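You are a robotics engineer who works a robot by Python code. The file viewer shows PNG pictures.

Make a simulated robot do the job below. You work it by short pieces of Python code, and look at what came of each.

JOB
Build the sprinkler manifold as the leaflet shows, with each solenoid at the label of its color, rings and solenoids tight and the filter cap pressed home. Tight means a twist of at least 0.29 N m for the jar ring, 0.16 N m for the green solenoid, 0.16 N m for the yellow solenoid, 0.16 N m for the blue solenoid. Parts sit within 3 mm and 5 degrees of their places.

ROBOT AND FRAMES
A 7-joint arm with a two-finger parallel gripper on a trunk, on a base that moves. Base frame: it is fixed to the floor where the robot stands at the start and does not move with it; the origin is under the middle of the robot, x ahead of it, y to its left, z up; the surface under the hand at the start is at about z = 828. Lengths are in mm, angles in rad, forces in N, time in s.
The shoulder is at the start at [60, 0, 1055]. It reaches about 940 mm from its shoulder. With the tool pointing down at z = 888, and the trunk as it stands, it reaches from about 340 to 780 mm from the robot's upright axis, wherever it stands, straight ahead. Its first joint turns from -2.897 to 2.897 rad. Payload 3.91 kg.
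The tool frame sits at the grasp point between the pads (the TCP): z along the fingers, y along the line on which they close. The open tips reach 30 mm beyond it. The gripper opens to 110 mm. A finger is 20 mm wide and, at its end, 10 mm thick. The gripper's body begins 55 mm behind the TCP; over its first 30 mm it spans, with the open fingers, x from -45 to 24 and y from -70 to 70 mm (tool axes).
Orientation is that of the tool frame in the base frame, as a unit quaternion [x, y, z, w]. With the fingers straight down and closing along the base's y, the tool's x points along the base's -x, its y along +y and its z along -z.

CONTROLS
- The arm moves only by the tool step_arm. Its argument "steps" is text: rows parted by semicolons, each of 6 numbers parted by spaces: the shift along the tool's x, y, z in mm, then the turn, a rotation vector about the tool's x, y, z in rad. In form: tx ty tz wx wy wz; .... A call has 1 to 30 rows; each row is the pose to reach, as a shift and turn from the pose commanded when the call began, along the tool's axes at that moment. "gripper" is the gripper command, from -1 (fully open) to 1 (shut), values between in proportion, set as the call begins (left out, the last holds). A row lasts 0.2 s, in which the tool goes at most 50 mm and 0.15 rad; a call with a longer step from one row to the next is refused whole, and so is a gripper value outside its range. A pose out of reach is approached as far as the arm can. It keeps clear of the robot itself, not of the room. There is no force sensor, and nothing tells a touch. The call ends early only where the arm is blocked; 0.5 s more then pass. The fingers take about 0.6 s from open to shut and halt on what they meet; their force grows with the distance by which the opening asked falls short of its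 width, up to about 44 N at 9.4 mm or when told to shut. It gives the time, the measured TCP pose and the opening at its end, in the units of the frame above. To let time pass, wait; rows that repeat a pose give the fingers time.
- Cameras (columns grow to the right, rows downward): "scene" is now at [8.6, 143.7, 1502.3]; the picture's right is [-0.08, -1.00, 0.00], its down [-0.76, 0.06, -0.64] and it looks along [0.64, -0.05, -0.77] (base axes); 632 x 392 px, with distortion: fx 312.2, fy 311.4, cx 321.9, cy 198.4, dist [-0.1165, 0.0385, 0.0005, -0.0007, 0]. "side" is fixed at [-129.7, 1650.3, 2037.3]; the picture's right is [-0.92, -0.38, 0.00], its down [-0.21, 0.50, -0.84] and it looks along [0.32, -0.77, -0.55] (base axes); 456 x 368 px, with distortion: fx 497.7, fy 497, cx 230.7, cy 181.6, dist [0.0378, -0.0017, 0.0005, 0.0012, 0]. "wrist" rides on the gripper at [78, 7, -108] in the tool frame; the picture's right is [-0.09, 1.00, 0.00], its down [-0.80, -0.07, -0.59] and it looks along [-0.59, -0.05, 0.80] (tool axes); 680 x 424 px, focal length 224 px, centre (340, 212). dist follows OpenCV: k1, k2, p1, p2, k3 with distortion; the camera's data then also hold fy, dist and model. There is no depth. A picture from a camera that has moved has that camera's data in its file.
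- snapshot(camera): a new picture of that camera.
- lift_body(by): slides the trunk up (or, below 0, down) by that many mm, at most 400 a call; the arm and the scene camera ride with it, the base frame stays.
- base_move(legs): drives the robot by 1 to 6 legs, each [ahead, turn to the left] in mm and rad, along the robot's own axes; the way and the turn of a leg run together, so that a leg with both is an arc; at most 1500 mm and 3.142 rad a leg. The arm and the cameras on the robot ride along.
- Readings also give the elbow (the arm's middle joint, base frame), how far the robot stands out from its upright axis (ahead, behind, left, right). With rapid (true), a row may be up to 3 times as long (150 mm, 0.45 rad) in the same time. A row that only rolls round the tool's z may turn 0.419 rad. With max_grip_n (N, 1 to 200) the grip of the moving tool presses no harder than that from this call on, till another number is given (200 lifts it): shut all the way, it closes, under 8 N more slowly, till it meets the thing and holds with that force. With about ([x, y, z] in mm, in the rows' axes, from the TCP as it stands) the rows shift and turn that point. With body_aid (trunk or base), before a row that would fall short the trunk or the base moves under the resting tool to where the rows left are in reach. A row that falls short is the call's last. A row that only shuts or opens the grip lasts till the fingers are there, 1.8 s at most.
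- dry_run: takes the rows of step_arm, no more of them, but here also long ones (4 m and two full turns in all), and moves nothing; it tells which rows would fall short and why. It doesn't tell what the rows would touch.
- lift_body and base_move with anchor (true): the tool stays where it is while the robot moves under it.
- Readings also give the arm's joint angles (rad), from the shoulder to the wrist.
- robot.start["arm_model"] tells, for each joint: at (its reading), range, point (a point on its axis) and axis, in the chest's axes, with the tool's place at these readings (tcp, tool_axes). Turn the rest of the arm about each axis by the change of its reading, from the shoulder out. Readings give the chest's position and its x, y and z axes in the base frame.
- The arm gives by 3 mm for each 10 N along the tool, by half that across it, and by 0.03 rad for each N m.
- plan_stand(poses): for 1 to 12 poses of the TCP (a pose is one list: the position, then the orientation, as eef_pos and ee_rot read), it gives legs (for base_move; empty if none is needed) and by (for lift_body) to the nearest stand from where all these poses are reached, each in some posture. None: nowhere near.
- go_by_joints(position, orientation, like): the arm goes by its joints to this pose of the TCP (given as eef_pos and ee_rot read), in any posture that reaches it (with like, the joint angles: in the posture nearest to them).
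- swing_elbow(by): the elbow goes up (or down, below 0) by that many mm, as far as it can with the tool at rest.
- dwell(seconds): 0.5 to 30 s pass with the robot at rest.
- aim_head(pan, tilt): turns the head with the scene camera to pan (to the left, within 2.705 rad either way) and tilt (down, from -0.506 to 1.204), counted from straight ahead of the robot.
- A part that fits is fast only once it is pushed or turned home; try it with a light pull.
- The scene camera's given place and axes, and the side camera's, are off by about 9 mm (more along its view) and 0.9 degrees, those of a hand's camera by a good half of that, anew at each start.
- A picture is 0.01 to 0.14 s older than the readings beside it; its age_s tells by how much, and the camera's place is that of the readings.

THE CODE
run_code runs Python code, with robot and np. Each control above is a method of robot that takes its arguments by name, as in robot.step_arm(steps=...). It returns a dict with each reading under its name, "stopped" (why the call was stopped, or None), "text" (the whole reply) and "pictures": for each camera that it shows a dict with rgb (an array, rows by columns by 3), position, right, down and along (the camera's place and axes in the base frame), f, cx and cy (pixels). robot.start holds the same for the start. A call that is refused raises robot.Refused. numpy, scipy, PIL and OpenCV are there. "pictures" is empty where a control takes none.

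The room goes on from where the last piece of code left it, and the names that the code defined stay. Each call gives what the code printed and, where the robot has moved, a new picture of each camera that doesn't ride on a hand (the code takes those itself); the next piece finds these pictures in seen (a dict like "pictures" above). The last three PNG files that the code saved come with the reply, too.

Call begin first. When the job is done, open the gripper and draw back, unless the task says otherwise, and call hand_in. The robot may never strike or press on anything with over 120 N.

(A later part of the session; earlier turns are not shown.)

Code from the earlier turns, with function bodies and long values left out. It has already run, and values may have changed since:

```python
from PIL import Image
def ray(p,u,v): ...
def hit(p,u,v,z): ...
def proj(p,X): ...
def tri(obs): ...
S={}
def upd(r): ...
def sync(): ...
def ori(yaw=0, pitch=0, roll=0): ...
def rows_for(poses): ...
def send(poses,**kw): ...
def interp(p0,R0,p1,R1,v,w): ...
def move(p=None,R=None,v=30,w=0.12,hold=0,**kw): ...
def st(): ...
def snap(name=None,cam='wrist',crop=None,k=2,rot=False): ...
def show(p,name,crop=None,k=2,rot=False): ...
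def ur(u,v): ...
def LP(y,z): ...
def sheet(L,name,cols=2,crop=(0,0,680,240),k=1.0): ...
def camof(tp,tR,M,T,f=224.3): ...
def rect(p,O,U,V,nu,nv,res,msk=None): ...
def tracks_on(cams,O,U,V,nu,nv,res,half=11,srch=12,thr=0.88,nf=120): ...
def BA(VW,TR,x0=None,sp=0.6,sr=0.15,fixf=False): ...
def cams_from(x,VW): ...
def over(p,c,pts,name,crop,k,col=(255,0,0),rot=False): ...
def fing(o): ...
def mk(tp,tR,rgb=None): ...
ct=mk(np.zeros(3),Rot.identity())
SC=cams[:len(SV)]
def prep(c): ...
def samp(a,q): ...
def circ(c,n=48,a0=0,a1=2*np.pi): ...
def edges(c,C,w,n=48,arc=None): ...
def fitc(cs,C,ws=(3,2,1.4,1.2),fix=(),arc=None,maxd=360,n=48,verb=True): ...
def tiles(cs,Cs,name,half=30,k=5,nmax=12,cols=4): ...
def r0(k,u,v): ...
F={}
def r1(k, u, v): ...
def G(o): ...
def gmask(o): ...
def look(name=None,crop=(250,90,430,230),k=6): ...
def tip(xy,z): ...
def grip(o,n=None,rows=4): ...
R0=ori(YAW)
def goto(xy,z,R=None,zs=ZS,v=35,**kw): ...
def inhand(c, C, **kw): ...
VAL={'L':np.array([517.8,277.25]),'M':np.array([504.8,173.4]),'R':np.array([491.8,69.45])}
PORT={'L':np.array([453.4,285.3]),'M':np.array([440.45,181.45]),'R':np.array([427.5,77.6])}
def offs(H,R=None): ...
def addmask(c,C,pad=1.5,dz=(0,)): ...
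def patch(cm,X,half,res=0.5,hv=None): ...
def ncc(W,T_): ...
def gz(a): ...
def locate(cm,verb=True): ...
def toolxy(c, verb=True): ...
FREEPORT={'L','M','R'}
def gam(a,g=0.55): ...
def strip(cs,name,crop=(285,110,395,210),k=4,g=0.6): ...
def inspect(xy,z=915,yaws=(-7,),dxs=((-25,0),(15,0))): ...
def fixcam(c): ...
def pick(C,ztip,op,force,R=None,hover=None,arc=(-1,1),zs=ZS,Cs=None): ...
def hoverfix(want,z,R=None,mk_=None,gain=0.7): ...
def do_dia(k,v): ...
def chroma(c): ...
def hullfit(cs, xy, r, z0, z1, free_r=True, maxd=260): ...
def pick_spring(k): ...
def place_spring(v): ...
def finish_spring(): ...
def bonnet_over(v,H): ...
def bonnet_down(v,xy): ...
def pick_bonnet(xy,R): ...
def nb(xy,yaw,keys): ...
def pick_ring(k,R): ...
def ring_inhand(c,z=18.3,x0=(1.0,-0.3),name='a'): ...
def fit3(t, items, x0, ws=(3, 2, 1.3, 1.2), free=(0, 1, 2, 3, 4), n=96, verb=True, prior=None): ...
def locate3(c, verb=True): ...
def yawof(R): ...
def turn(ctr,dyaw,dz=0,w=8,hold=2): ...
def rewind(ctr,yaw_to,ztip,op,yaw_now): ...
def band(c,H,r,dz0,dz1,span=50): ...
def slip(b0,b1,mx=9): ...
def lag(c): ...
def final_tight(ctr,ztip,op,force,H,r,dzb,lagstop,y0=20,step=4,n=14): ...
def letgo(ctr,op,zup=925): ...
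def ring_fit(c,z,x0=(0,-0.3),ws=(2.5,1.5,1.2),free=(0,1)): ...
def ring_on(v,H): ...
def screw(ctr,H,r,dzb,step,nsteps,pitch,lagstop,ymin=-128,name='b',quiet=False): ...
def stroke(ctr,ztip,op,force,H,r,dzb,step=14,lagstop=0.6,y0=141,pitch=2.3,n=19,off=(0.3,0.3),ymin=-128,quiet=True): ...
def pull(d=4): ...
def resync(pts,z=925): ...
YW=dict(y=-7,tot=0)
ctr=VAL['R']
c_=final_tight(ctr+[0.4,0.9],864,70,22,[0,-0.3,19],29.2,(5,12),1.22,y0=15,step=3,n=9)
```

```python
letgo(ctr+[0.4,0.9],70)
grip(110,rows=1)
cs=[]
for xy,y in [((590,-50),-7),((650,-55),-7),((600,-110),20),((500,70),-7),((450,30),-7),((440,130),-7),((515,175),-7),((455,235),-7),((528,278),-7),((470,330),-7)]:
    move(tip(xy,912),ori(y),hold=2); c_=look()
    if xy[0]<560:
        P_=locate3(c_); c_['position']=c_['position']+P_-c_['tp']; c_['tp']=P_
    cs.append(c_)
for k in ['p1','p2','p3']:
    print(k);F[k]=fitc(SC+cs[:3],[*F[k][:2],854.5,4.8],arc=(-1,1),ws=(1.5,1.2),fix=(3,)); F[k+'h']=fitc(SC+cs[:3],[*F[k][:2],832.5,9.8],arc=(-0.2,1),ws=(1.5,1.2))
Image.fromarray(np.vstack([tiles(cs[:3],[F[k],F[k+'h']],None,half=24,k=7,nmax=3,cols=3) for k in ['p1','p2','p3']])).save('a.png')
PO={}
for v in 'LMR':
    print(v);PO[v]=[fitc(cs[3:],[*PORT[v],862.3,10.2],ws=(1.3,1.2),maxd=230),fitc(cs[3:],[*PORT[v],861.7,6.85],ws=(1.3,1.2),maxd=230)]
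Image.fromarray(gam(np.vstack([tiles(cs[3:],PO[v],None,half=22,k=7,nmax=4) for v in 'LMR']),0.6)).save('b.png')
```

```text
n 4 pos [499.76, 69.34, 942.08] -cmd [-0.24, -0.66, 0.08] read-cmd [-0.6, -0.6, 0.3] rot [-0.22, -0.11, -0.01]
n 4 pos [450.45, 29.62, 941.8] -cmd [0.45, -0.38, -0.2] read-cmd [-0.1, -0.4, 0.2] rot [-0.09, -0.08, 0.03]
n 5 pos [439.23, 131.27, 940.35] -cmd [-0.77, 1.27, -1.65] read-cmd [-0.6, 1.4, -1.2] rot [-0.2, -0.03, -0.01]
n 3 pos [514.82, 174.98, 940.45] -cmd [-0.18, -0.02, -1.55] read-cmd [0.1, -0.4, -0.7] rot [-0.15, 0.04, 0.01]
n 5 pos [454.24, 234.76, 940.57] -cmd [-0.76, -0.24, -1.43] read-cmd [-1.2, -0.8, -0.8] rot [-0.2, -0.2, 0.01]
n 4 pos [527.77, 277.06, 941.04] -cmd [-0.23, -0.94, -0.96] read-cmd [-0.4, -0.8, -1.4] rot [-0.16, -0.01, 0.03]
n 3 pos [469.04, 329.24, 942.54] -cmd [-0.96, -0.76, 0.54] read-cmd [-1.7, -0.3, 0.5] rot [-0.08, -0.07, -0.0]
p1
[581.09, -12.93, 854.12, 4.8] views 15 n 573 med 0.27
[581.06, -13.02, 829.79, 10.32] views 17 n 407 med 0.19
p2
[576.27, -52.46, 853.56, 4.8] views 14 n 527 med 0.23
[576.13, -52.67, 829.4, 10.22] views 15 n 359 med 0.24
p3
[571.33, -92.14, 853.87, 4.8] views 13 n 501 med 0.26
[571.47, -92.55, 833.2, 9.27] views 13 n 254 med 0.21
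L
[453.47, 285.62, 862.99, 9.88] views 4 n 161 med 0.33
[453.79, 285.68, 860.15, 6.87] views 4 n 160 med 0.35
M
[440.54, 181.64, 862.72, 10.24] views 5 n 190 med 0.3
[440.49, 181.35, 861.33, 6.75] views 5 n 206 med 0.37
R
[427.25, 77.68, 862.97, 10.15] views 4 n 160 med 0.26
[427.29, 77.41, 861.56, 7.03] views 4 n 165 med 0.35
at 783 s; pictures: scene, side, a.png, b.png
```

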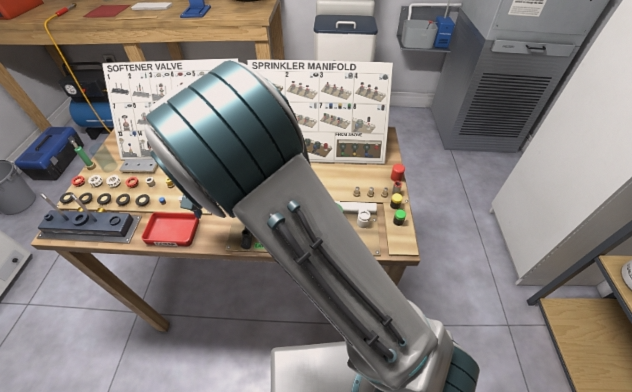

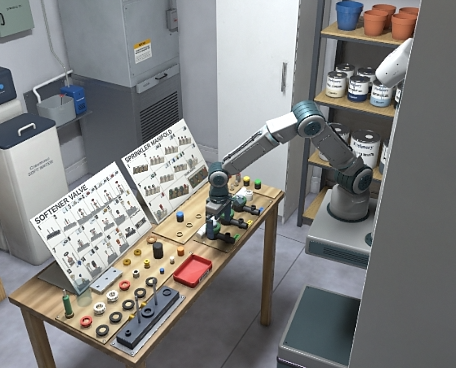

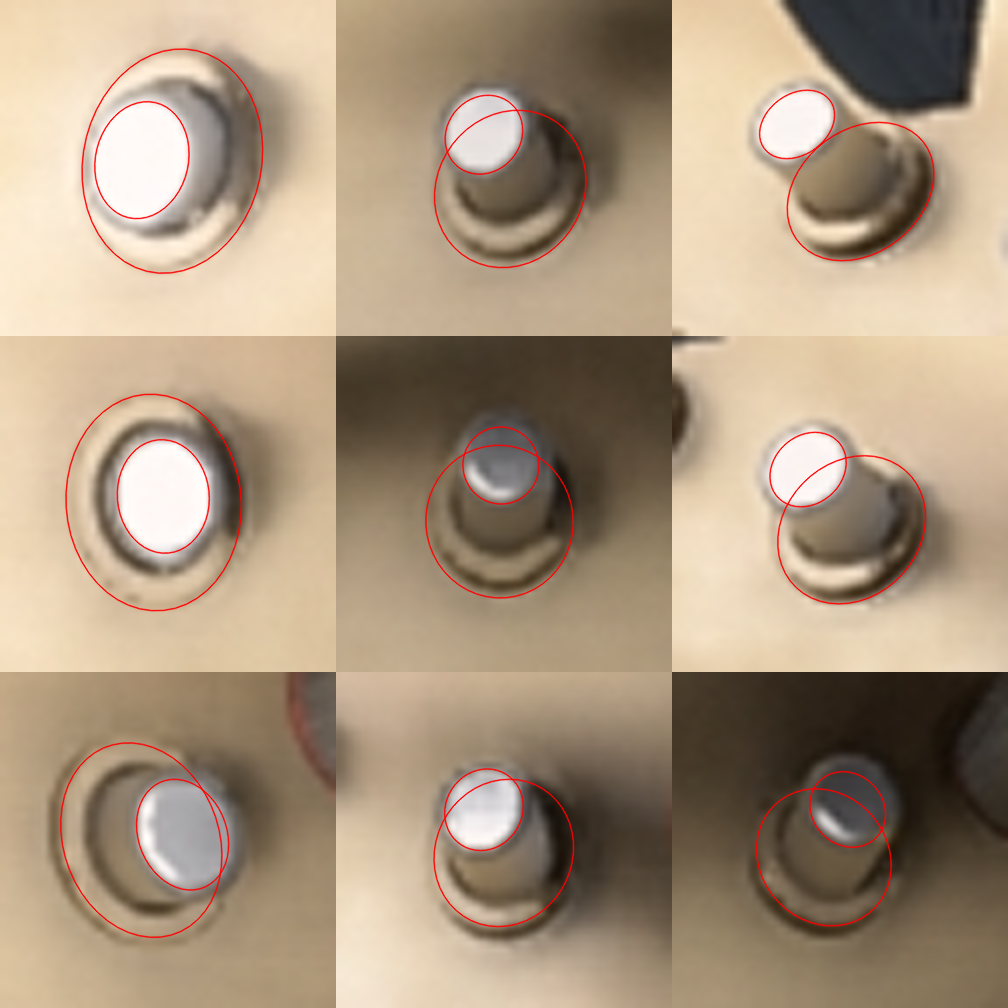

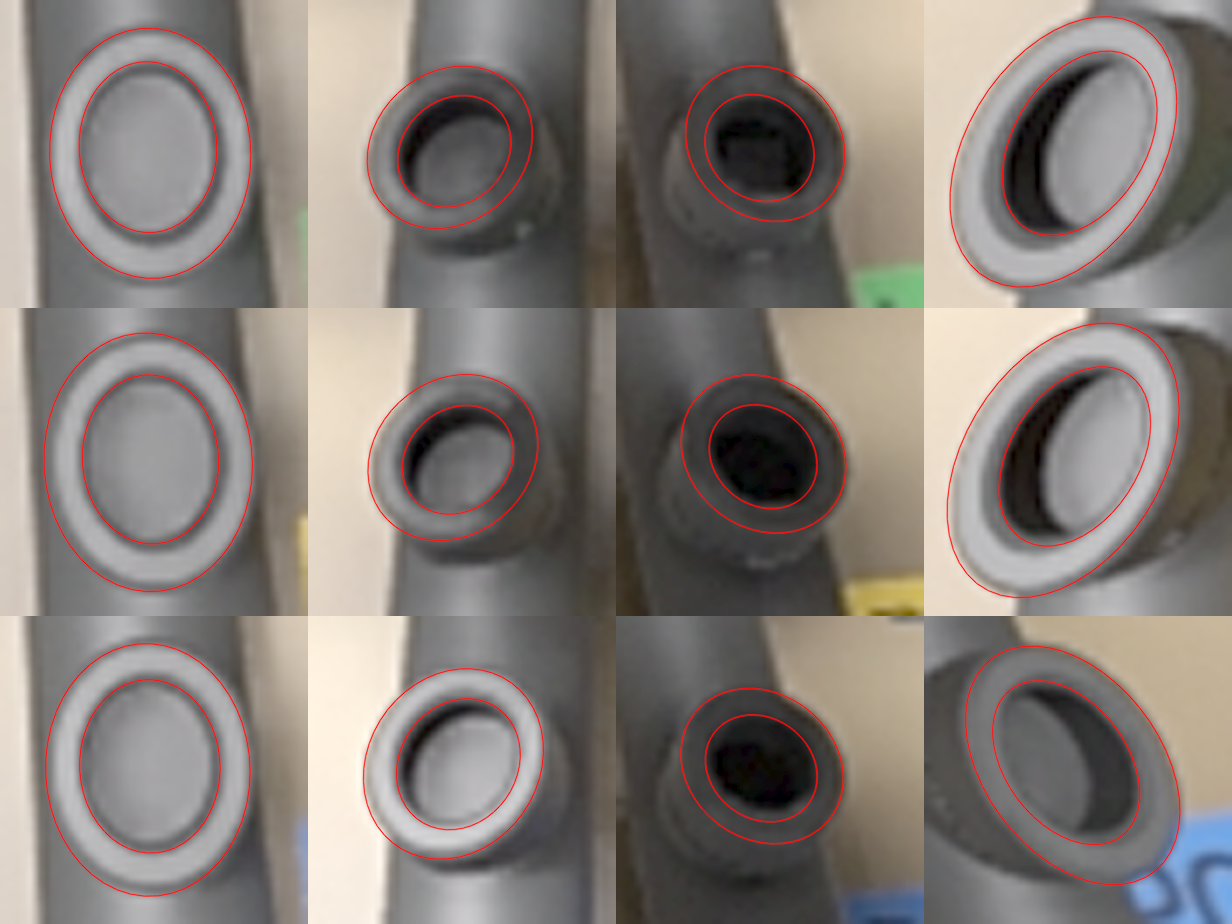

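```python
PORT={'L':np.array([453.5,285.55]),'M':np.array([440.5,181.5]),'R':np.array([427.35,77.6])}
S['cp']=S['cp']+[-0.3,-0.3,-0.6]
def pick_plunger(k,R):
    xy=F[k][:2].copy()
    move(tip(S['cp'],925),v=25); grip(20,rows=4)
    goto(xy,872,R,zs=925); c=look()
    A=fitc([c],[*xy,854,4.8],fix=(2,3),ws=(1.5,1.2));B=fitc([c],[*xy,829.6,10.25],fix=(2,3),ws=(1.5,1.2),arc=(-0.1,1))
    print('corr',A[:2]-c['tp'][:2],B[:2]-c['tp'][:2],c['mp']-c['cp'])
    move(tip(xy,843),v=6,hold=2); c0=look(); print(c0['mp']-c0['cp'])
    print('opening',grip(0,10,rows=6)); c1=look()
    move(tip(xy,853),v=3); move(tip(xy,900),v=10,hold=1); c2=look()
    H=pl_fit(c2,'c'); strip([c0,c1,c2],'b',crop=(315,125,365,195),k=8)
    return H
def pl_fit(c,name=None):
    t=dict(ct);t['rgb']=c['rgb']
    x_,L=fit3(t,[(0,5.5,(-1,-0.3))],[0,-0.3,19.6,0,0],free=(0,1),ws=(2,1.3))
    x2,L2=fit3(t,[(0,5.5,(0.3,1))],[0,-0.3,44.5,0,0],free=(0,1),ws=(2,1.3))
    if name: Image.fromarray(gam(over(c,t,L+L2,None,(315,125,365,195),10,rot=True),0.6)).save(name+'.png')
    return x_,x2
Hp=pick_plunger('p1',R0)
```

```text
[582.62, -13.45, 854.0, 4.8] views 1 n 41 med 0.13
[581.71, -13.57, 829.6, 10.25] views 1 n 21 med 0.19
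corr [ 0.8 -0.7] [-0.1 -0.8] [ 1.4  0.4 -0.1]
[-0.1 -1.1 -0.5]
opening 11.0
[-0.46, -0.36, 19.6, 0.0, 0.0] [39] 0.1
[0.23, -0.58, 44.5, 0.0, 0.0] [25] 0.2
at 798 s; pictures: scene, side, c.png, b.png
```

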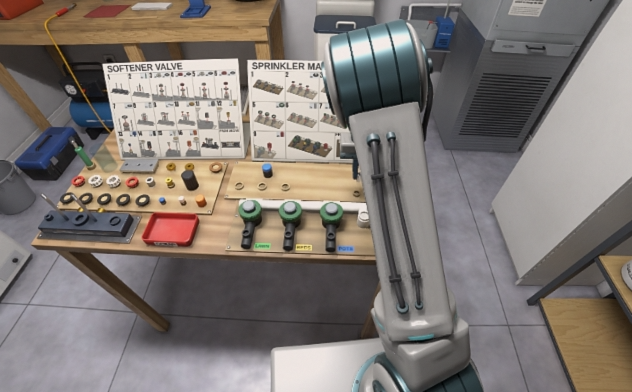

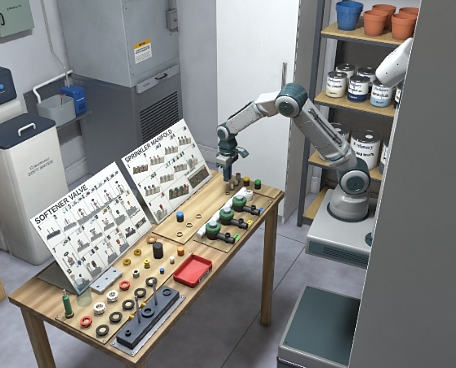

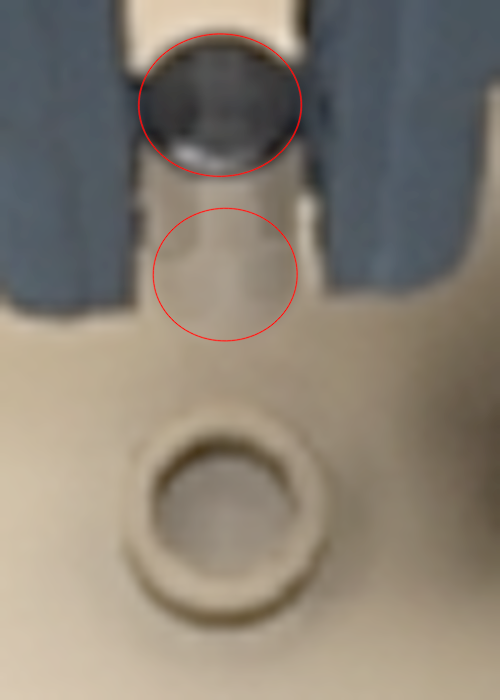

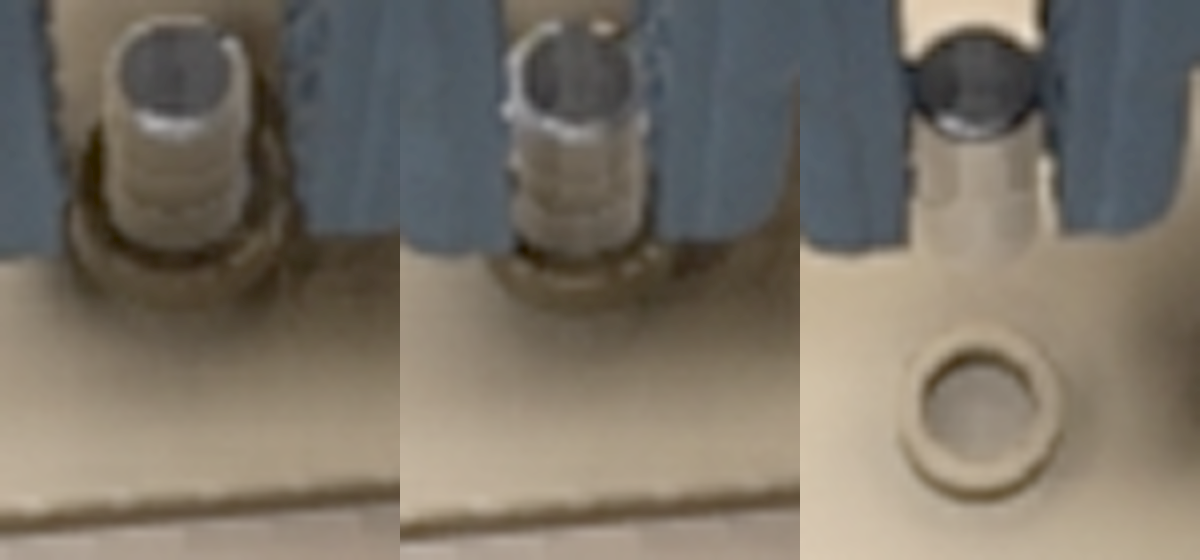

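```python
def port_over(v,H,zlow,mk_,zhi=903):
    want=PORT[v]-offs(H,R0); FREEPORT.discard(v)
    goto(want,zhi,R0); move(hold=1); c=look(); P_=locate3(c); c['position']=c['position']+P_-c['tp']; c['tp']=P_; mk_(c)
    a=fitc([c],[*PORT[v],862.7,10.2],fix=(2,3),ws=(1.5,1.2));b=fitc([c],[*PORT[v],861.5,6.85],fix=(2,3),ws=(1.5,1.2))
    dp_=(a[:2]+b[:2])/2-PORT[v]; print('port seen off by',dp_)
    if np.linalg.norm(dp_)<1.2: want=want+0.4*dp_
    xy=S['cp'][:2]-0.7*(P_[:2]-want)
    move(tip(xy,zlow),v=5,hold=2); c2=look(); P_=locate3(c2); e_=P_[:2]-want; print('err',e_)
    for _ in range(2):
        if np.linalg.norm(e_)<0.45:break
        xy=xy-0.7*e_; move(tip(xy,zlow),hold=2); c2=look(); P_=locate3(c2); e_=P_[:2]-want; print('err',e_)
    cr=(305,110,375,200)
    Image.fromarray(gam(np.hstack([over(c,c,[circ(a),circ(b)],None,cr,6,rot=True),over(c2,c2,[],None,cr,6,rot=True)]),0.6)).save('a.png')
    return xy-0.5*e_,c2
mkp=lambda c:addmask(c,[0,0,45,5.8],dz=(0,-26))
xy,c2=port_over('L',[-0.1,-0.3],880,mkp)
```

```text
n 2 pos [453.14, 285.03, 933.15] -cmd [-0.29, -0.83, 0.15] read-cmd [-0.1, -0.8, 0.4] rot [0.08, -0.02, -0.04]
[452.73, 285.27, 862.7, 10.2] views 1 n 22 med 0.22
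[454.19, 285.41, 861.5, 6.85] views 1 n 32 med 0.3
port seen off by [-0.  -0.2]
n 3 pos [454.08, 285.46, 910.01] -cmd [0.45, -0.92, 0.01] read-cmd [0.8, -1.5, 0.1] rot [0.03, 0.03, -0.06]
err [ 0.7 -0.3]
n 3 pos [452.95, 285.63, 909.86] -cmd [-0.22, -0.97, -0.14] read-cmd [0.4, -1.3, -0.6] rot [0.08, -0.01, 0.02]
err [-0.5 -0.1]
n 3 pos [453.02, 285.59, 909.86] -cmd [-0.48, -1.11, -0.14] read-cmd [0.2, -1.4, -0.5] rot [0.08, -0.01, 0.02]
err [-0.4 -0.2]
at 805 s; pictures: scene, side, a.png
```

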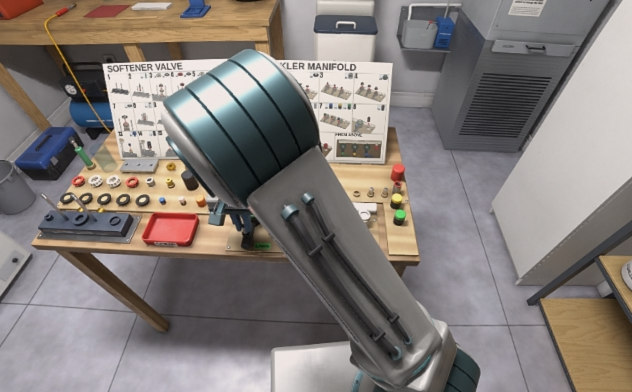

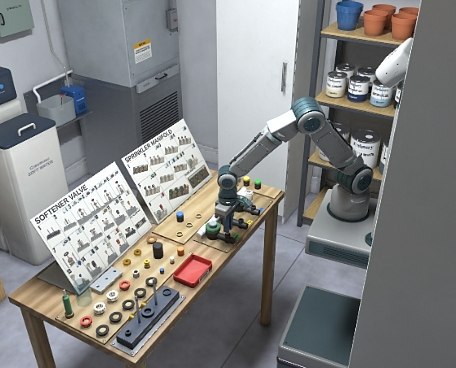

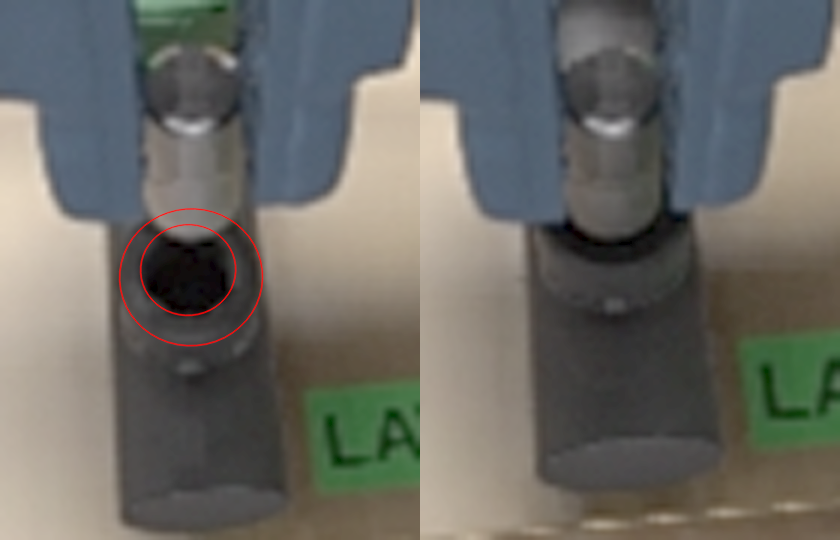

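```python
def descend(xy,zs,thr=1.2,crop=(305,110,375,200),k=5):
    L=[]
    for z in zs:
        move(tip(xy,z),v=1.5,hold=2); c_=look(); P_=locate3(c_); L.append(c_)
        if P_[2]-c_['cp'][2]>thr: print('contact at tip z',P_[2]-30); break
    strip(L[-4:],'a',crop=crop,k=k); return P_
P_=descend(xy,(875,872,870,868.5))
```

```text
n 2 pos [453.51, 286.21, 905.48] -cmd [-0.19, -0.58, 0.48] read-cmd [-0.1, -0.7, 1.0] rot [-0.01, 0.03, 0.07]
n 2 pos [453.69, 286.07, 901.78] -cmd [-0.01, -0.72, -0.22] read-cmd [0.2, -1.3, -0.2] rot [-0.02, -0.0, 0.01]
n 2 pos [453.51, 286.18, 899.48] -cmd [-0.19, -0.62, -0.52] read-cmd [0.7, -0.9, -0.3] rot [0.0, 0.01, 0.0]
n 2 pos [453.31, 285.39, 898.16] -cmd [-0.39, -1.4, -0.34] read-cmd [-0.2, -1.5, -0.4] rot [0.1, -0.0, -0.0]
at 809 s; pictures: scene, side, a.png
```

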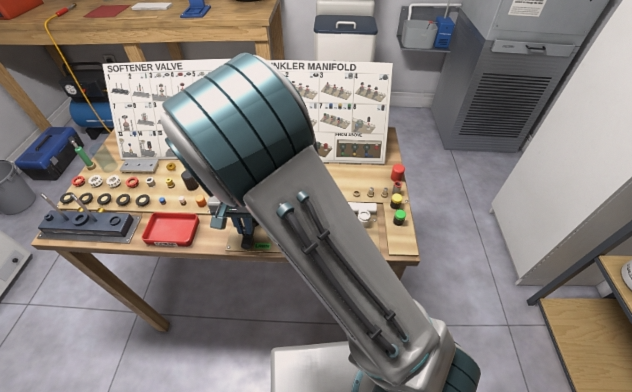

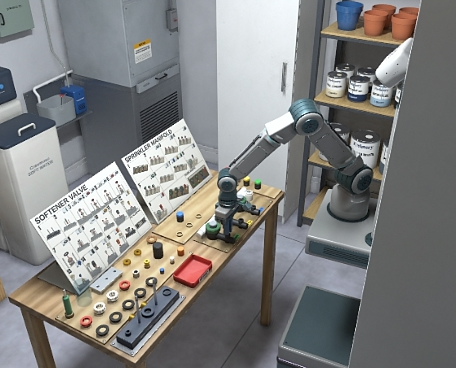

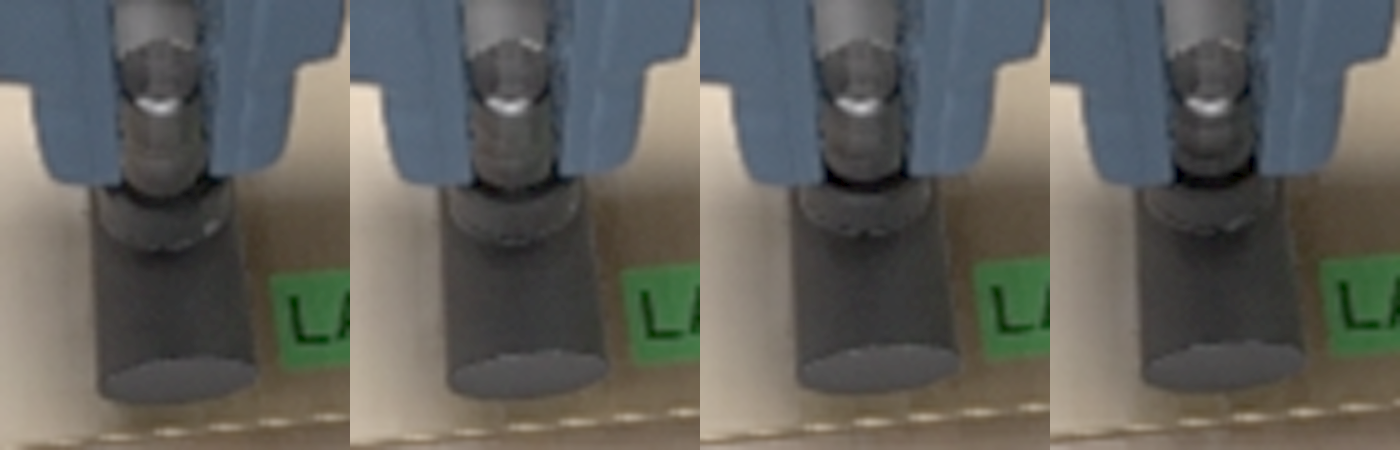

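```python
P_=descend(xy,(867.5,866.3),thr=0.6)
grip(20,rows=3); cc=look(); move(tip(xy,895),v=6,hold=1); cd=look(); locate3(cd)
strip([cc,cd],'b',crop=(305,110,375,200),k=6)
```

```text
n 2 pos [453.36, 285.65, 897.82] -cmd [-0.34, -1.15, 0.32] read-cmd [-0.2, -1.3, 0.4] rot [0.1, -0.01, -0.01]
n 2 pos [453.37, 285.66, 897.8] -cmd [-0.33, -1.13, 1.5] read-cmd [-0.2, -1.3, 1.6] rot [0.11, -0.02, -0.01]
contact at tip z 867.7967514813929
n 3 pos [453.74, 286.09, 925.06] -cmd [0.03, -0.7, 0.06] read-cmd [-0.4, -0.0, -0.2] rot [0.08, 0.02, -0.02]
at 813 s; pictures: scene, side, a.png, b.png
```

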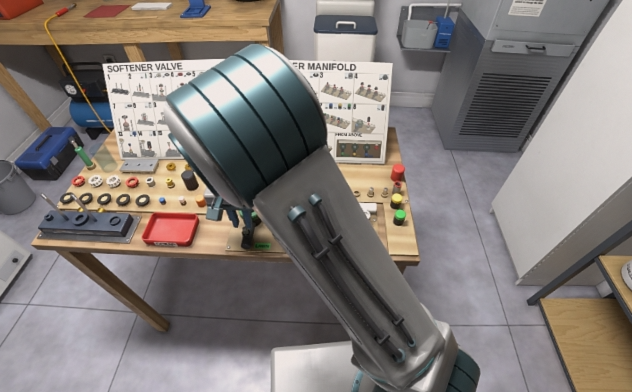

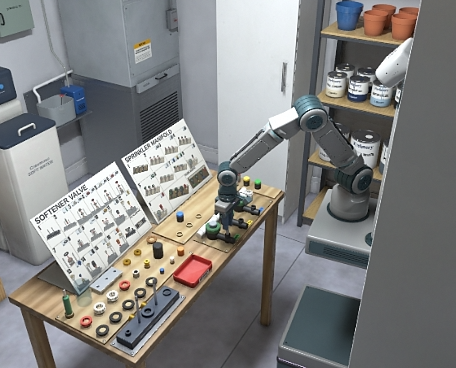

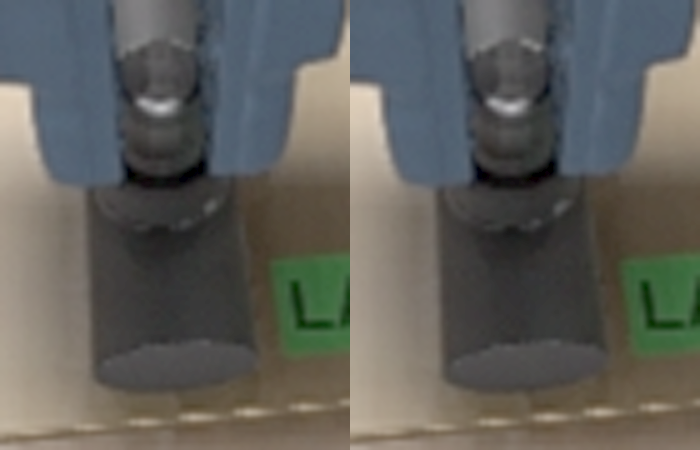

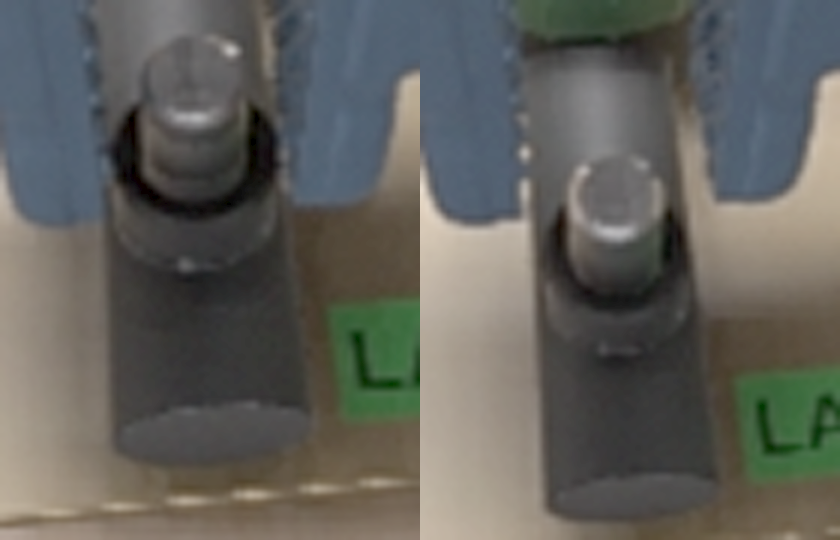

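```python
S['cp']=S['cp']+[0,-0.4,0]
Hp=pick_plunger('p2',R0)
hx=(Hp[0][0]+0.3+Hp[1][0]-0.3)/2 if abs(Hp[0][0]-Hp[1][0])<1.5 else Hp[0][0]+0.3
print(hx); assert 10<S['open']<12.5 and abs(hx)<2
xy,c2=port_over('M',[hx,-0.3],880,mkp)
```

```text
[576.85, -53.15, 854.0, 4.8] views 1 n 46 med 0.25
[576.21, -53.05, 829.6, 10.25] views 1 n 23 med 0.18
corr [ 0.4 -0.9] [-0.3 -0.8] [0.4 0.4 0.2]
[ 0.6  0.6 -0.6]
opening 11.0
[0.11, -0.29, 19.6, 0.0, 0.0] [37] 0.2
[0.8, -0.39, 44.5, 0.0, 0.0] [27] 0.11
0.4559832736343631
n 3 pos [441.14, 181.29, 933.0] -cmd [0.15, -0.45, -0.0] read-cmd [-0.5, -0.4, 0.8] rot [0.03, 0.02, 0.02]
[439.62, 180.94, 862.7, 10.2] views 1 n 27 med 0.26
[440.11, 181.78, 861.5, 6.85] views 1 n 37 med 0.22
port seen off by [-0.6 -0.1]
n 3 pos [440.62, 182.1, 910.08] -cmd [-0.08, 0.08, 0.08] read-cmd [-0.2, 0.0, 0.3] rot [0.04, -0.01, -0.02]
err [-0.1  0.4]
at 831 s; pictures: scene, side, c.png, b.png, a.png
```

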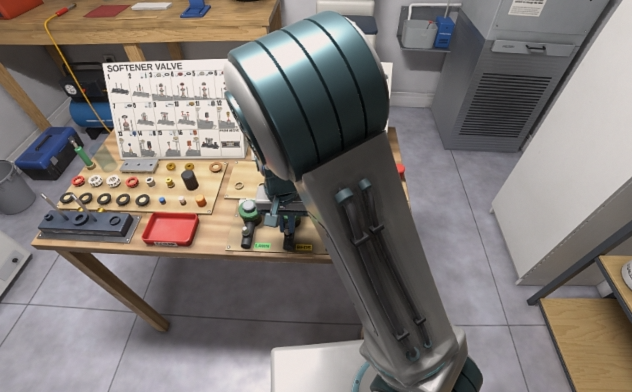

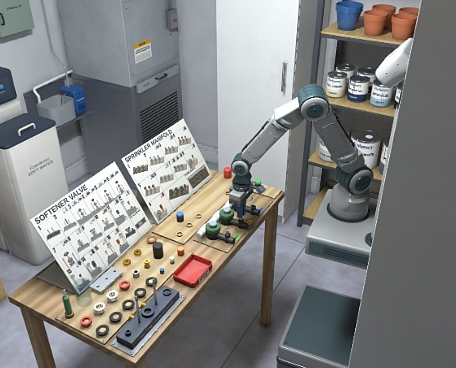

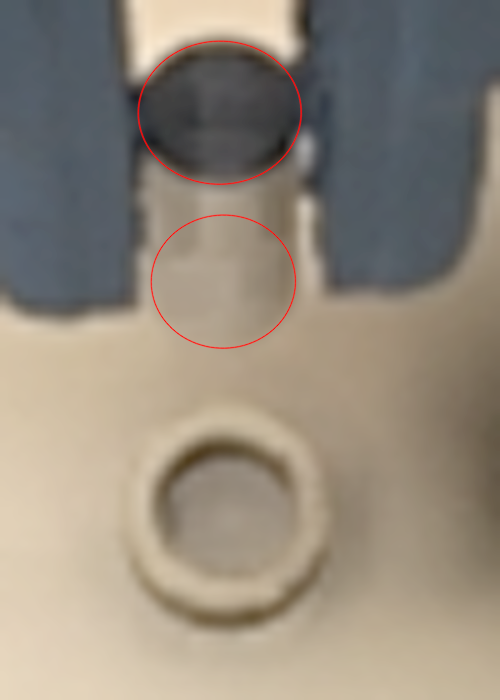

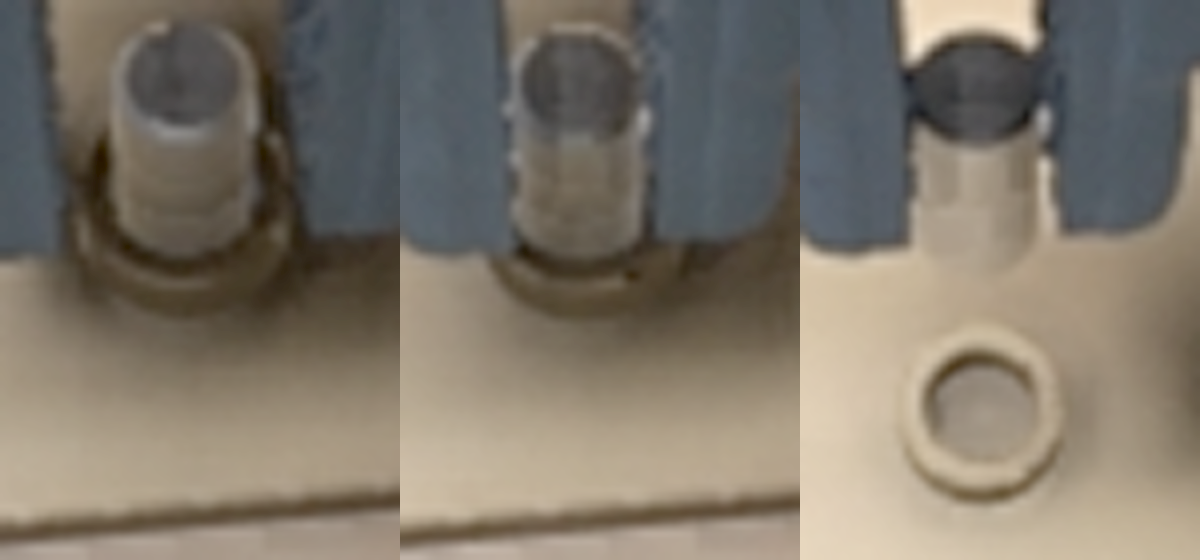

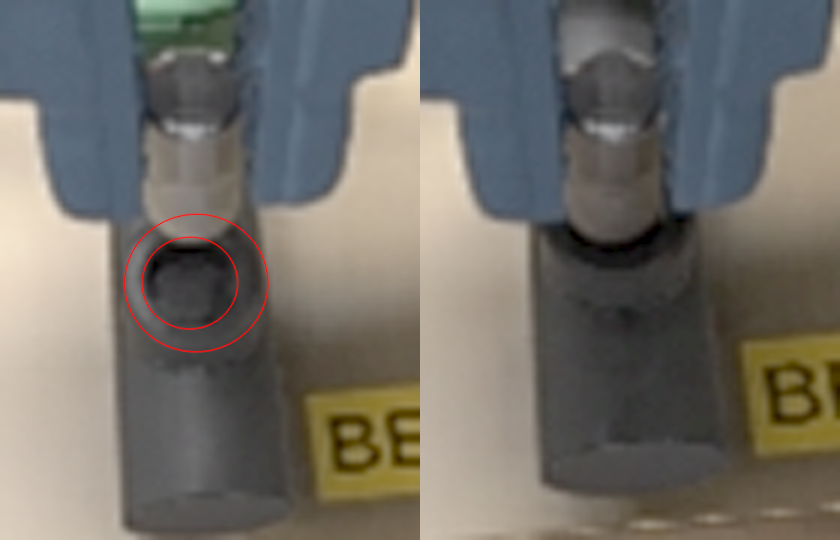

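```python
def pl_finish(xy):
    P_=descend(xy,(875,871,868.5,867),thr=1.2)
    assert P_[2]<899.3,'not down'
    grip(20,rows=3); cc=look(); move(tip(xy,895),v=6,hold=1); cd=look()
    strip([cc,cd],'a',crop=(305,110,375,200),k=6)
pl_finish(xy)
Hp=pick_plunger('p3',ori(83))
```

```text
n 3 pos [440.4, 181.27, 904.72] -cmd [-0.37, -0.55, -0.28] read-cmd [-1.5, -0.5, -0.6] rot [0.04, 0.02, -0.01]
n 3 pos [440.73, 181.72, 900.88] -cmd [-0.04, -0.09, -0.12] read-cmd [-0.7, -0.3, -0.7] rot [-0.01, 0.04, 0.03]
n 3 pos [440.8, 181.7, 898.32] -cmd [0.03, -0.11, -0.18] read-cmd [0.6, -0.2, 0.1] rot [0.06, 0.03, -0.03]
n 3 pos [440.82, 181.85, 898.05] -cmd [0.06, 0.03, 1.05] read-cmd [0.6, -0.0, 1.4] rot [0.06, 0.02, -0.03]
[571.1, -92.22, 854.0, 4.8] views 1 n 48 med 0.17
[570.95, -92.57, 829.6, 10.25] views 1 n 21 med 0.14
corr [-0.6 -0.3] [-0.7 -0.6] [0.7 0.4 0.5]
[0.  0.4 0.2]
opening 11.0
[1.39, -0.31, 19.6, 0.0, 0.0] [39] 0.26
[1.33, -0.29, 44.5, 0.0, 0.0] [39] 0.11
at 849 s; pictures: scene, side, a.png, c.png, b.png
```

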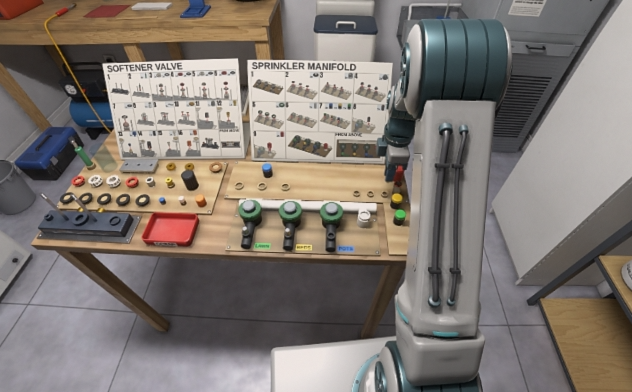

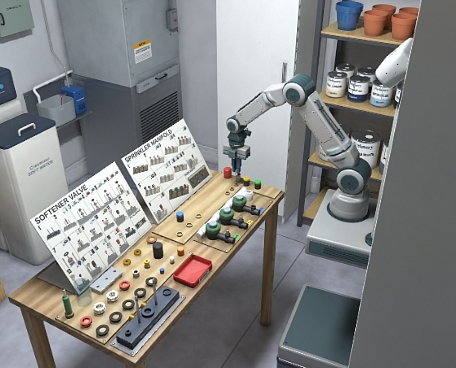

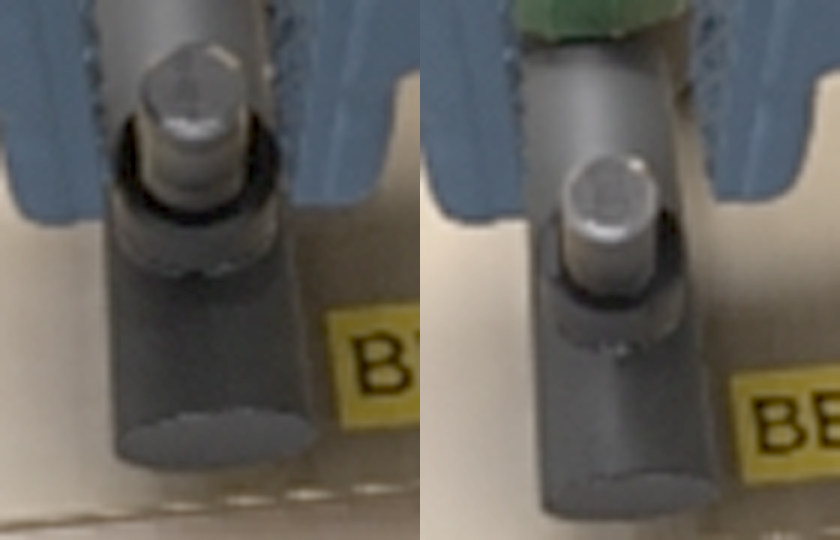

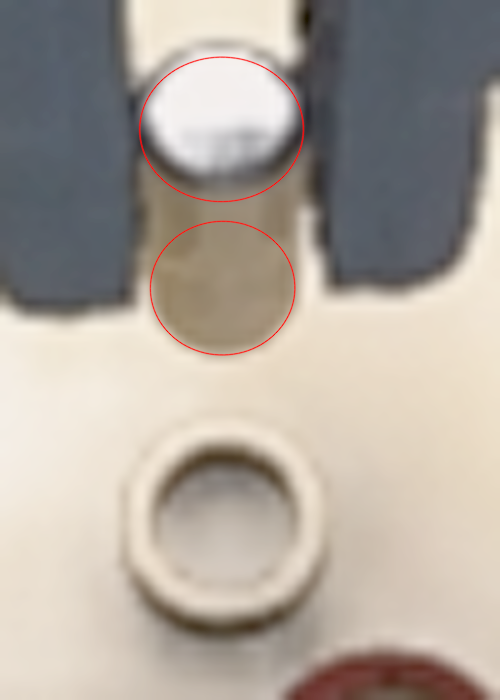

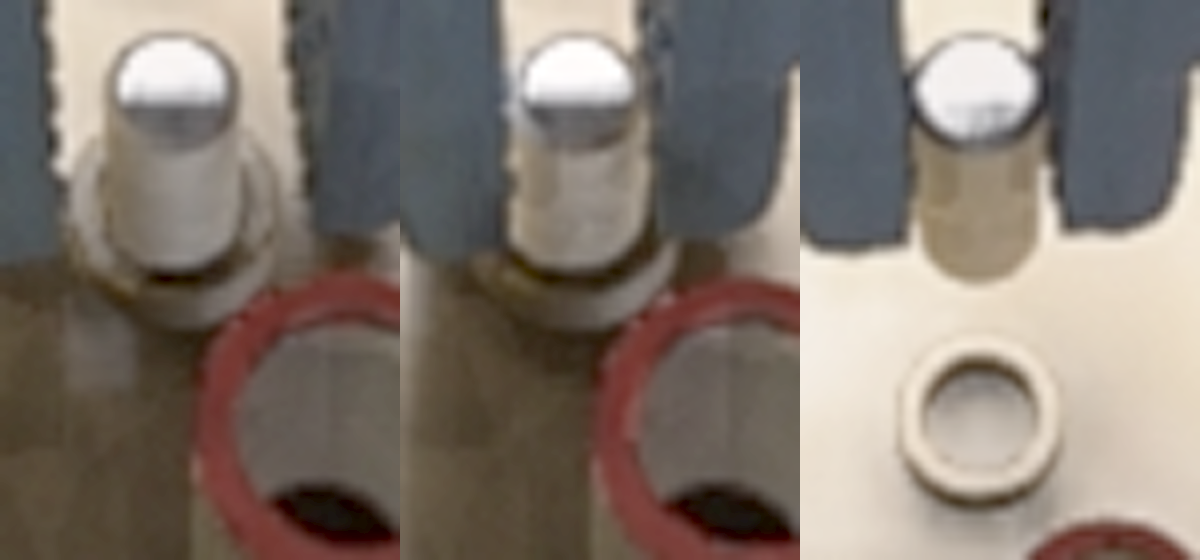

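```python
move(tip(S['cp'],925)); 
xy,c2=port_over('R',[0.8,-0.3],880,mkp)
```

```text
n 2 pos [429.04, 77.93, 932.87] -cmd [0.86, 0.13, -0.13] read-cmd [0.9, 0.4, -0.2] rot [-0.02, -0.01, 0.11]
[427.5, 76.98, 862.7, 10.2] views 1 n 29 med 0.38
[427.76, 77.7, 861.5, 6.85] views 1 n 36 med 0.22
port seen off by [ 0.3 -0.3]
n 2 pos [427.7, 77.68, 910.16] -cmd [0.04, 0.05, 0.16] read-cmd [0.5, 0.4, 0.5] rot [0.04, -0.01, 0.04]
err [-0.6 -0. ]
n 2 pos [428.18, 77.64, 910.16] -cmd [0.1, -0.0, 0.16] read-cmd [0.1, 0.3, 0.5] rot [0.03, -0.01, 0.05]
err [-0.1 -0.1]
at 856 s; pictures: scene, side, a.png
```

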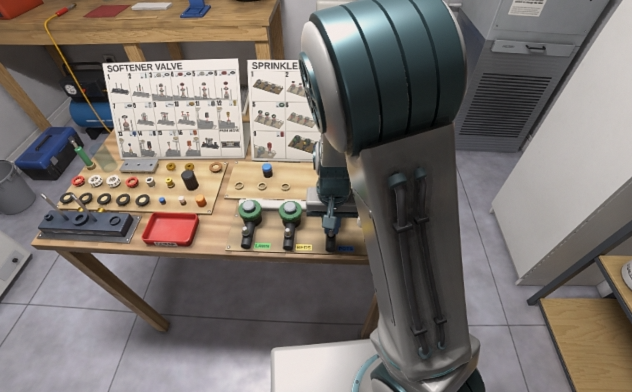

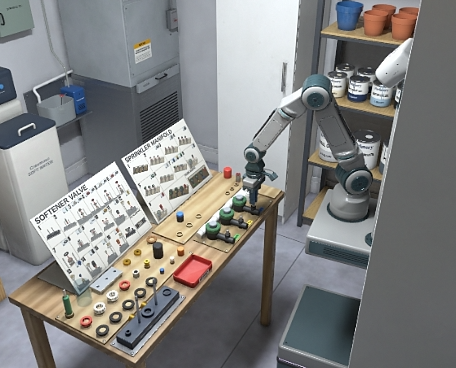

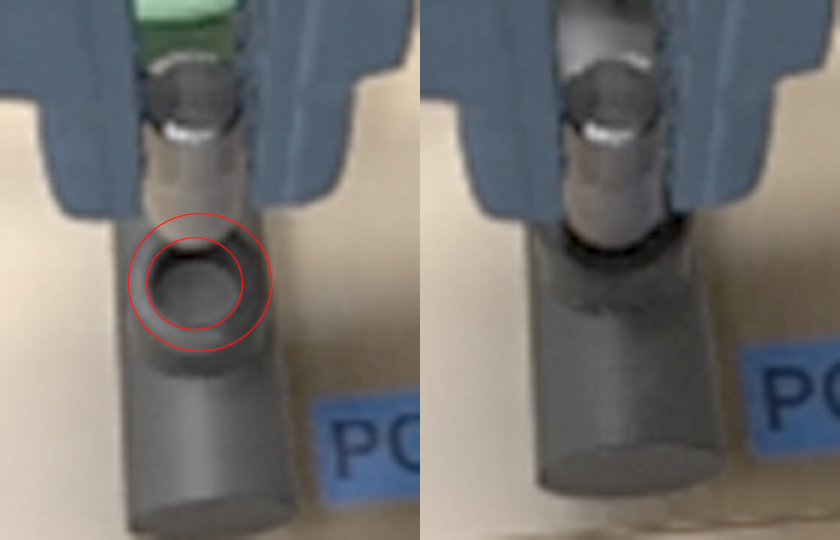

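```python
pl_finish(xy)
def sol_fit(c,zt=11,name=None,x0=(0,-0.3),ws=(2.5,1.5,1.2)):
    t=dict(ct);t['rgb']=c['rgb']
    x_,L=fit3(t,[(0,13.55,(-1,-0.25))],[*x0,zt,0,0],free=(0,1),ws=ws)
    x2,L2=fit3(t,[(0,13.6,(0.3,1))],[*x0,zt+35.2,0,0],free=(0,1),ws=ws)
    if name: Image.fromarray(gam(over(c,t,L+L2,None,(300,115,380,215),7,rot=True),0.6)).save(name+'.png')
    return x_,x2
def pick_sol(k,R):
    xy=F[k][:2].copy()
    move(tip(S['cp'],925),v=25); grip(37,rows=3)
    goto(xy,880,R,zs=925); c=look()
    A=fitc([c],[*xy,863.8,13.55],fix=(2,3),ws=(1.5,1.2),arc=(-1,0));B=fitc([c],[*xy,828.7,13.6],fix=(2,3),ws=(1.5,1.2),arc=(0.1,1))
    d_=(A[:2]+B[:2])/2-c['tp'][:2]; print('corr',A[:2]-c['tp'][:2],B[:2]-c['tp'][:2],c['mp']-c['cp']); assert np.linalg.norm(d_)<2.5
    xy=xy+0.3*d_
    move(tip(xy,845),v=6,hold=2); c0=look(); print(c0['mp']-c0['cp'])
    print('opening',grip(0,15,rows=6)); c1=look()
    move(tip(xy,905),v=10,hold=1); c2=look()
    H=sol_fit(c2,name='c'); strip([c0,c1,c2],'b',crop=(300,115,380,215),k=5)
    return H
Hs=pick_sol('sB',R0)
```

```text
n 2 pos [428.17, 77.06, 905.26] -cmd [0.04, -0.61, 0.26] read-cmd [0.0, -0.3, 0.9] rot [0.03, -0.1, 0.04]
n 2 pos [428.67, 77.5, 901.07] -cmd [0.54, -0.17, 0.07] read-cmd [1.2, 0.1, 0.3] rot [0.03, 0.01, 0.09]
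n 2 pos [428.57, 77.77, 899.01] -cmd [0.43, 0.1, 0.51] read-cmd [0.2, 0.4, 1.0] rot [0.02, -0.01, 0.09]
n 2 pos [428.46, 77.83, 898.25] -cmd [0.33, 0.16, 1.25] read-cmd [0.4, 0.4, 1.9] rot [-0.01, -0.12, 0.09]
contact at tip z 868.2520508141134
[681.58, 268.54, 863.8, 13.55] views 1 n 11 med 0.25
[682.5, 268.48, 828.7, 13.6] views 1 n 10 med 0.19
corr [ 0.3 -0.5] [ 1.2 -0.5] [-0.1  1.  -0.5]
[-0.   0.3 19.5]
opening 0.1
numpy/_core/fromnumeric.py:3860: RuntimeWarning: Mean of empty slice.
  return _methods._mean(a, axis=axis, dtype=dtype,
numpy/_core/_methods.py:144: RuntimeWarning: invalid value encountered in scalar divide
  ret = ret.dtype.type(ret / rcount)
[0.0, -0.3, 11.0, 0.0, 0.0] [0] nan
[0.75, -0.82, 46.2, 0.0, 0.0] [12] 0.29
at 875 s; pictures: scene, side, a.png, c.png, b.png
```

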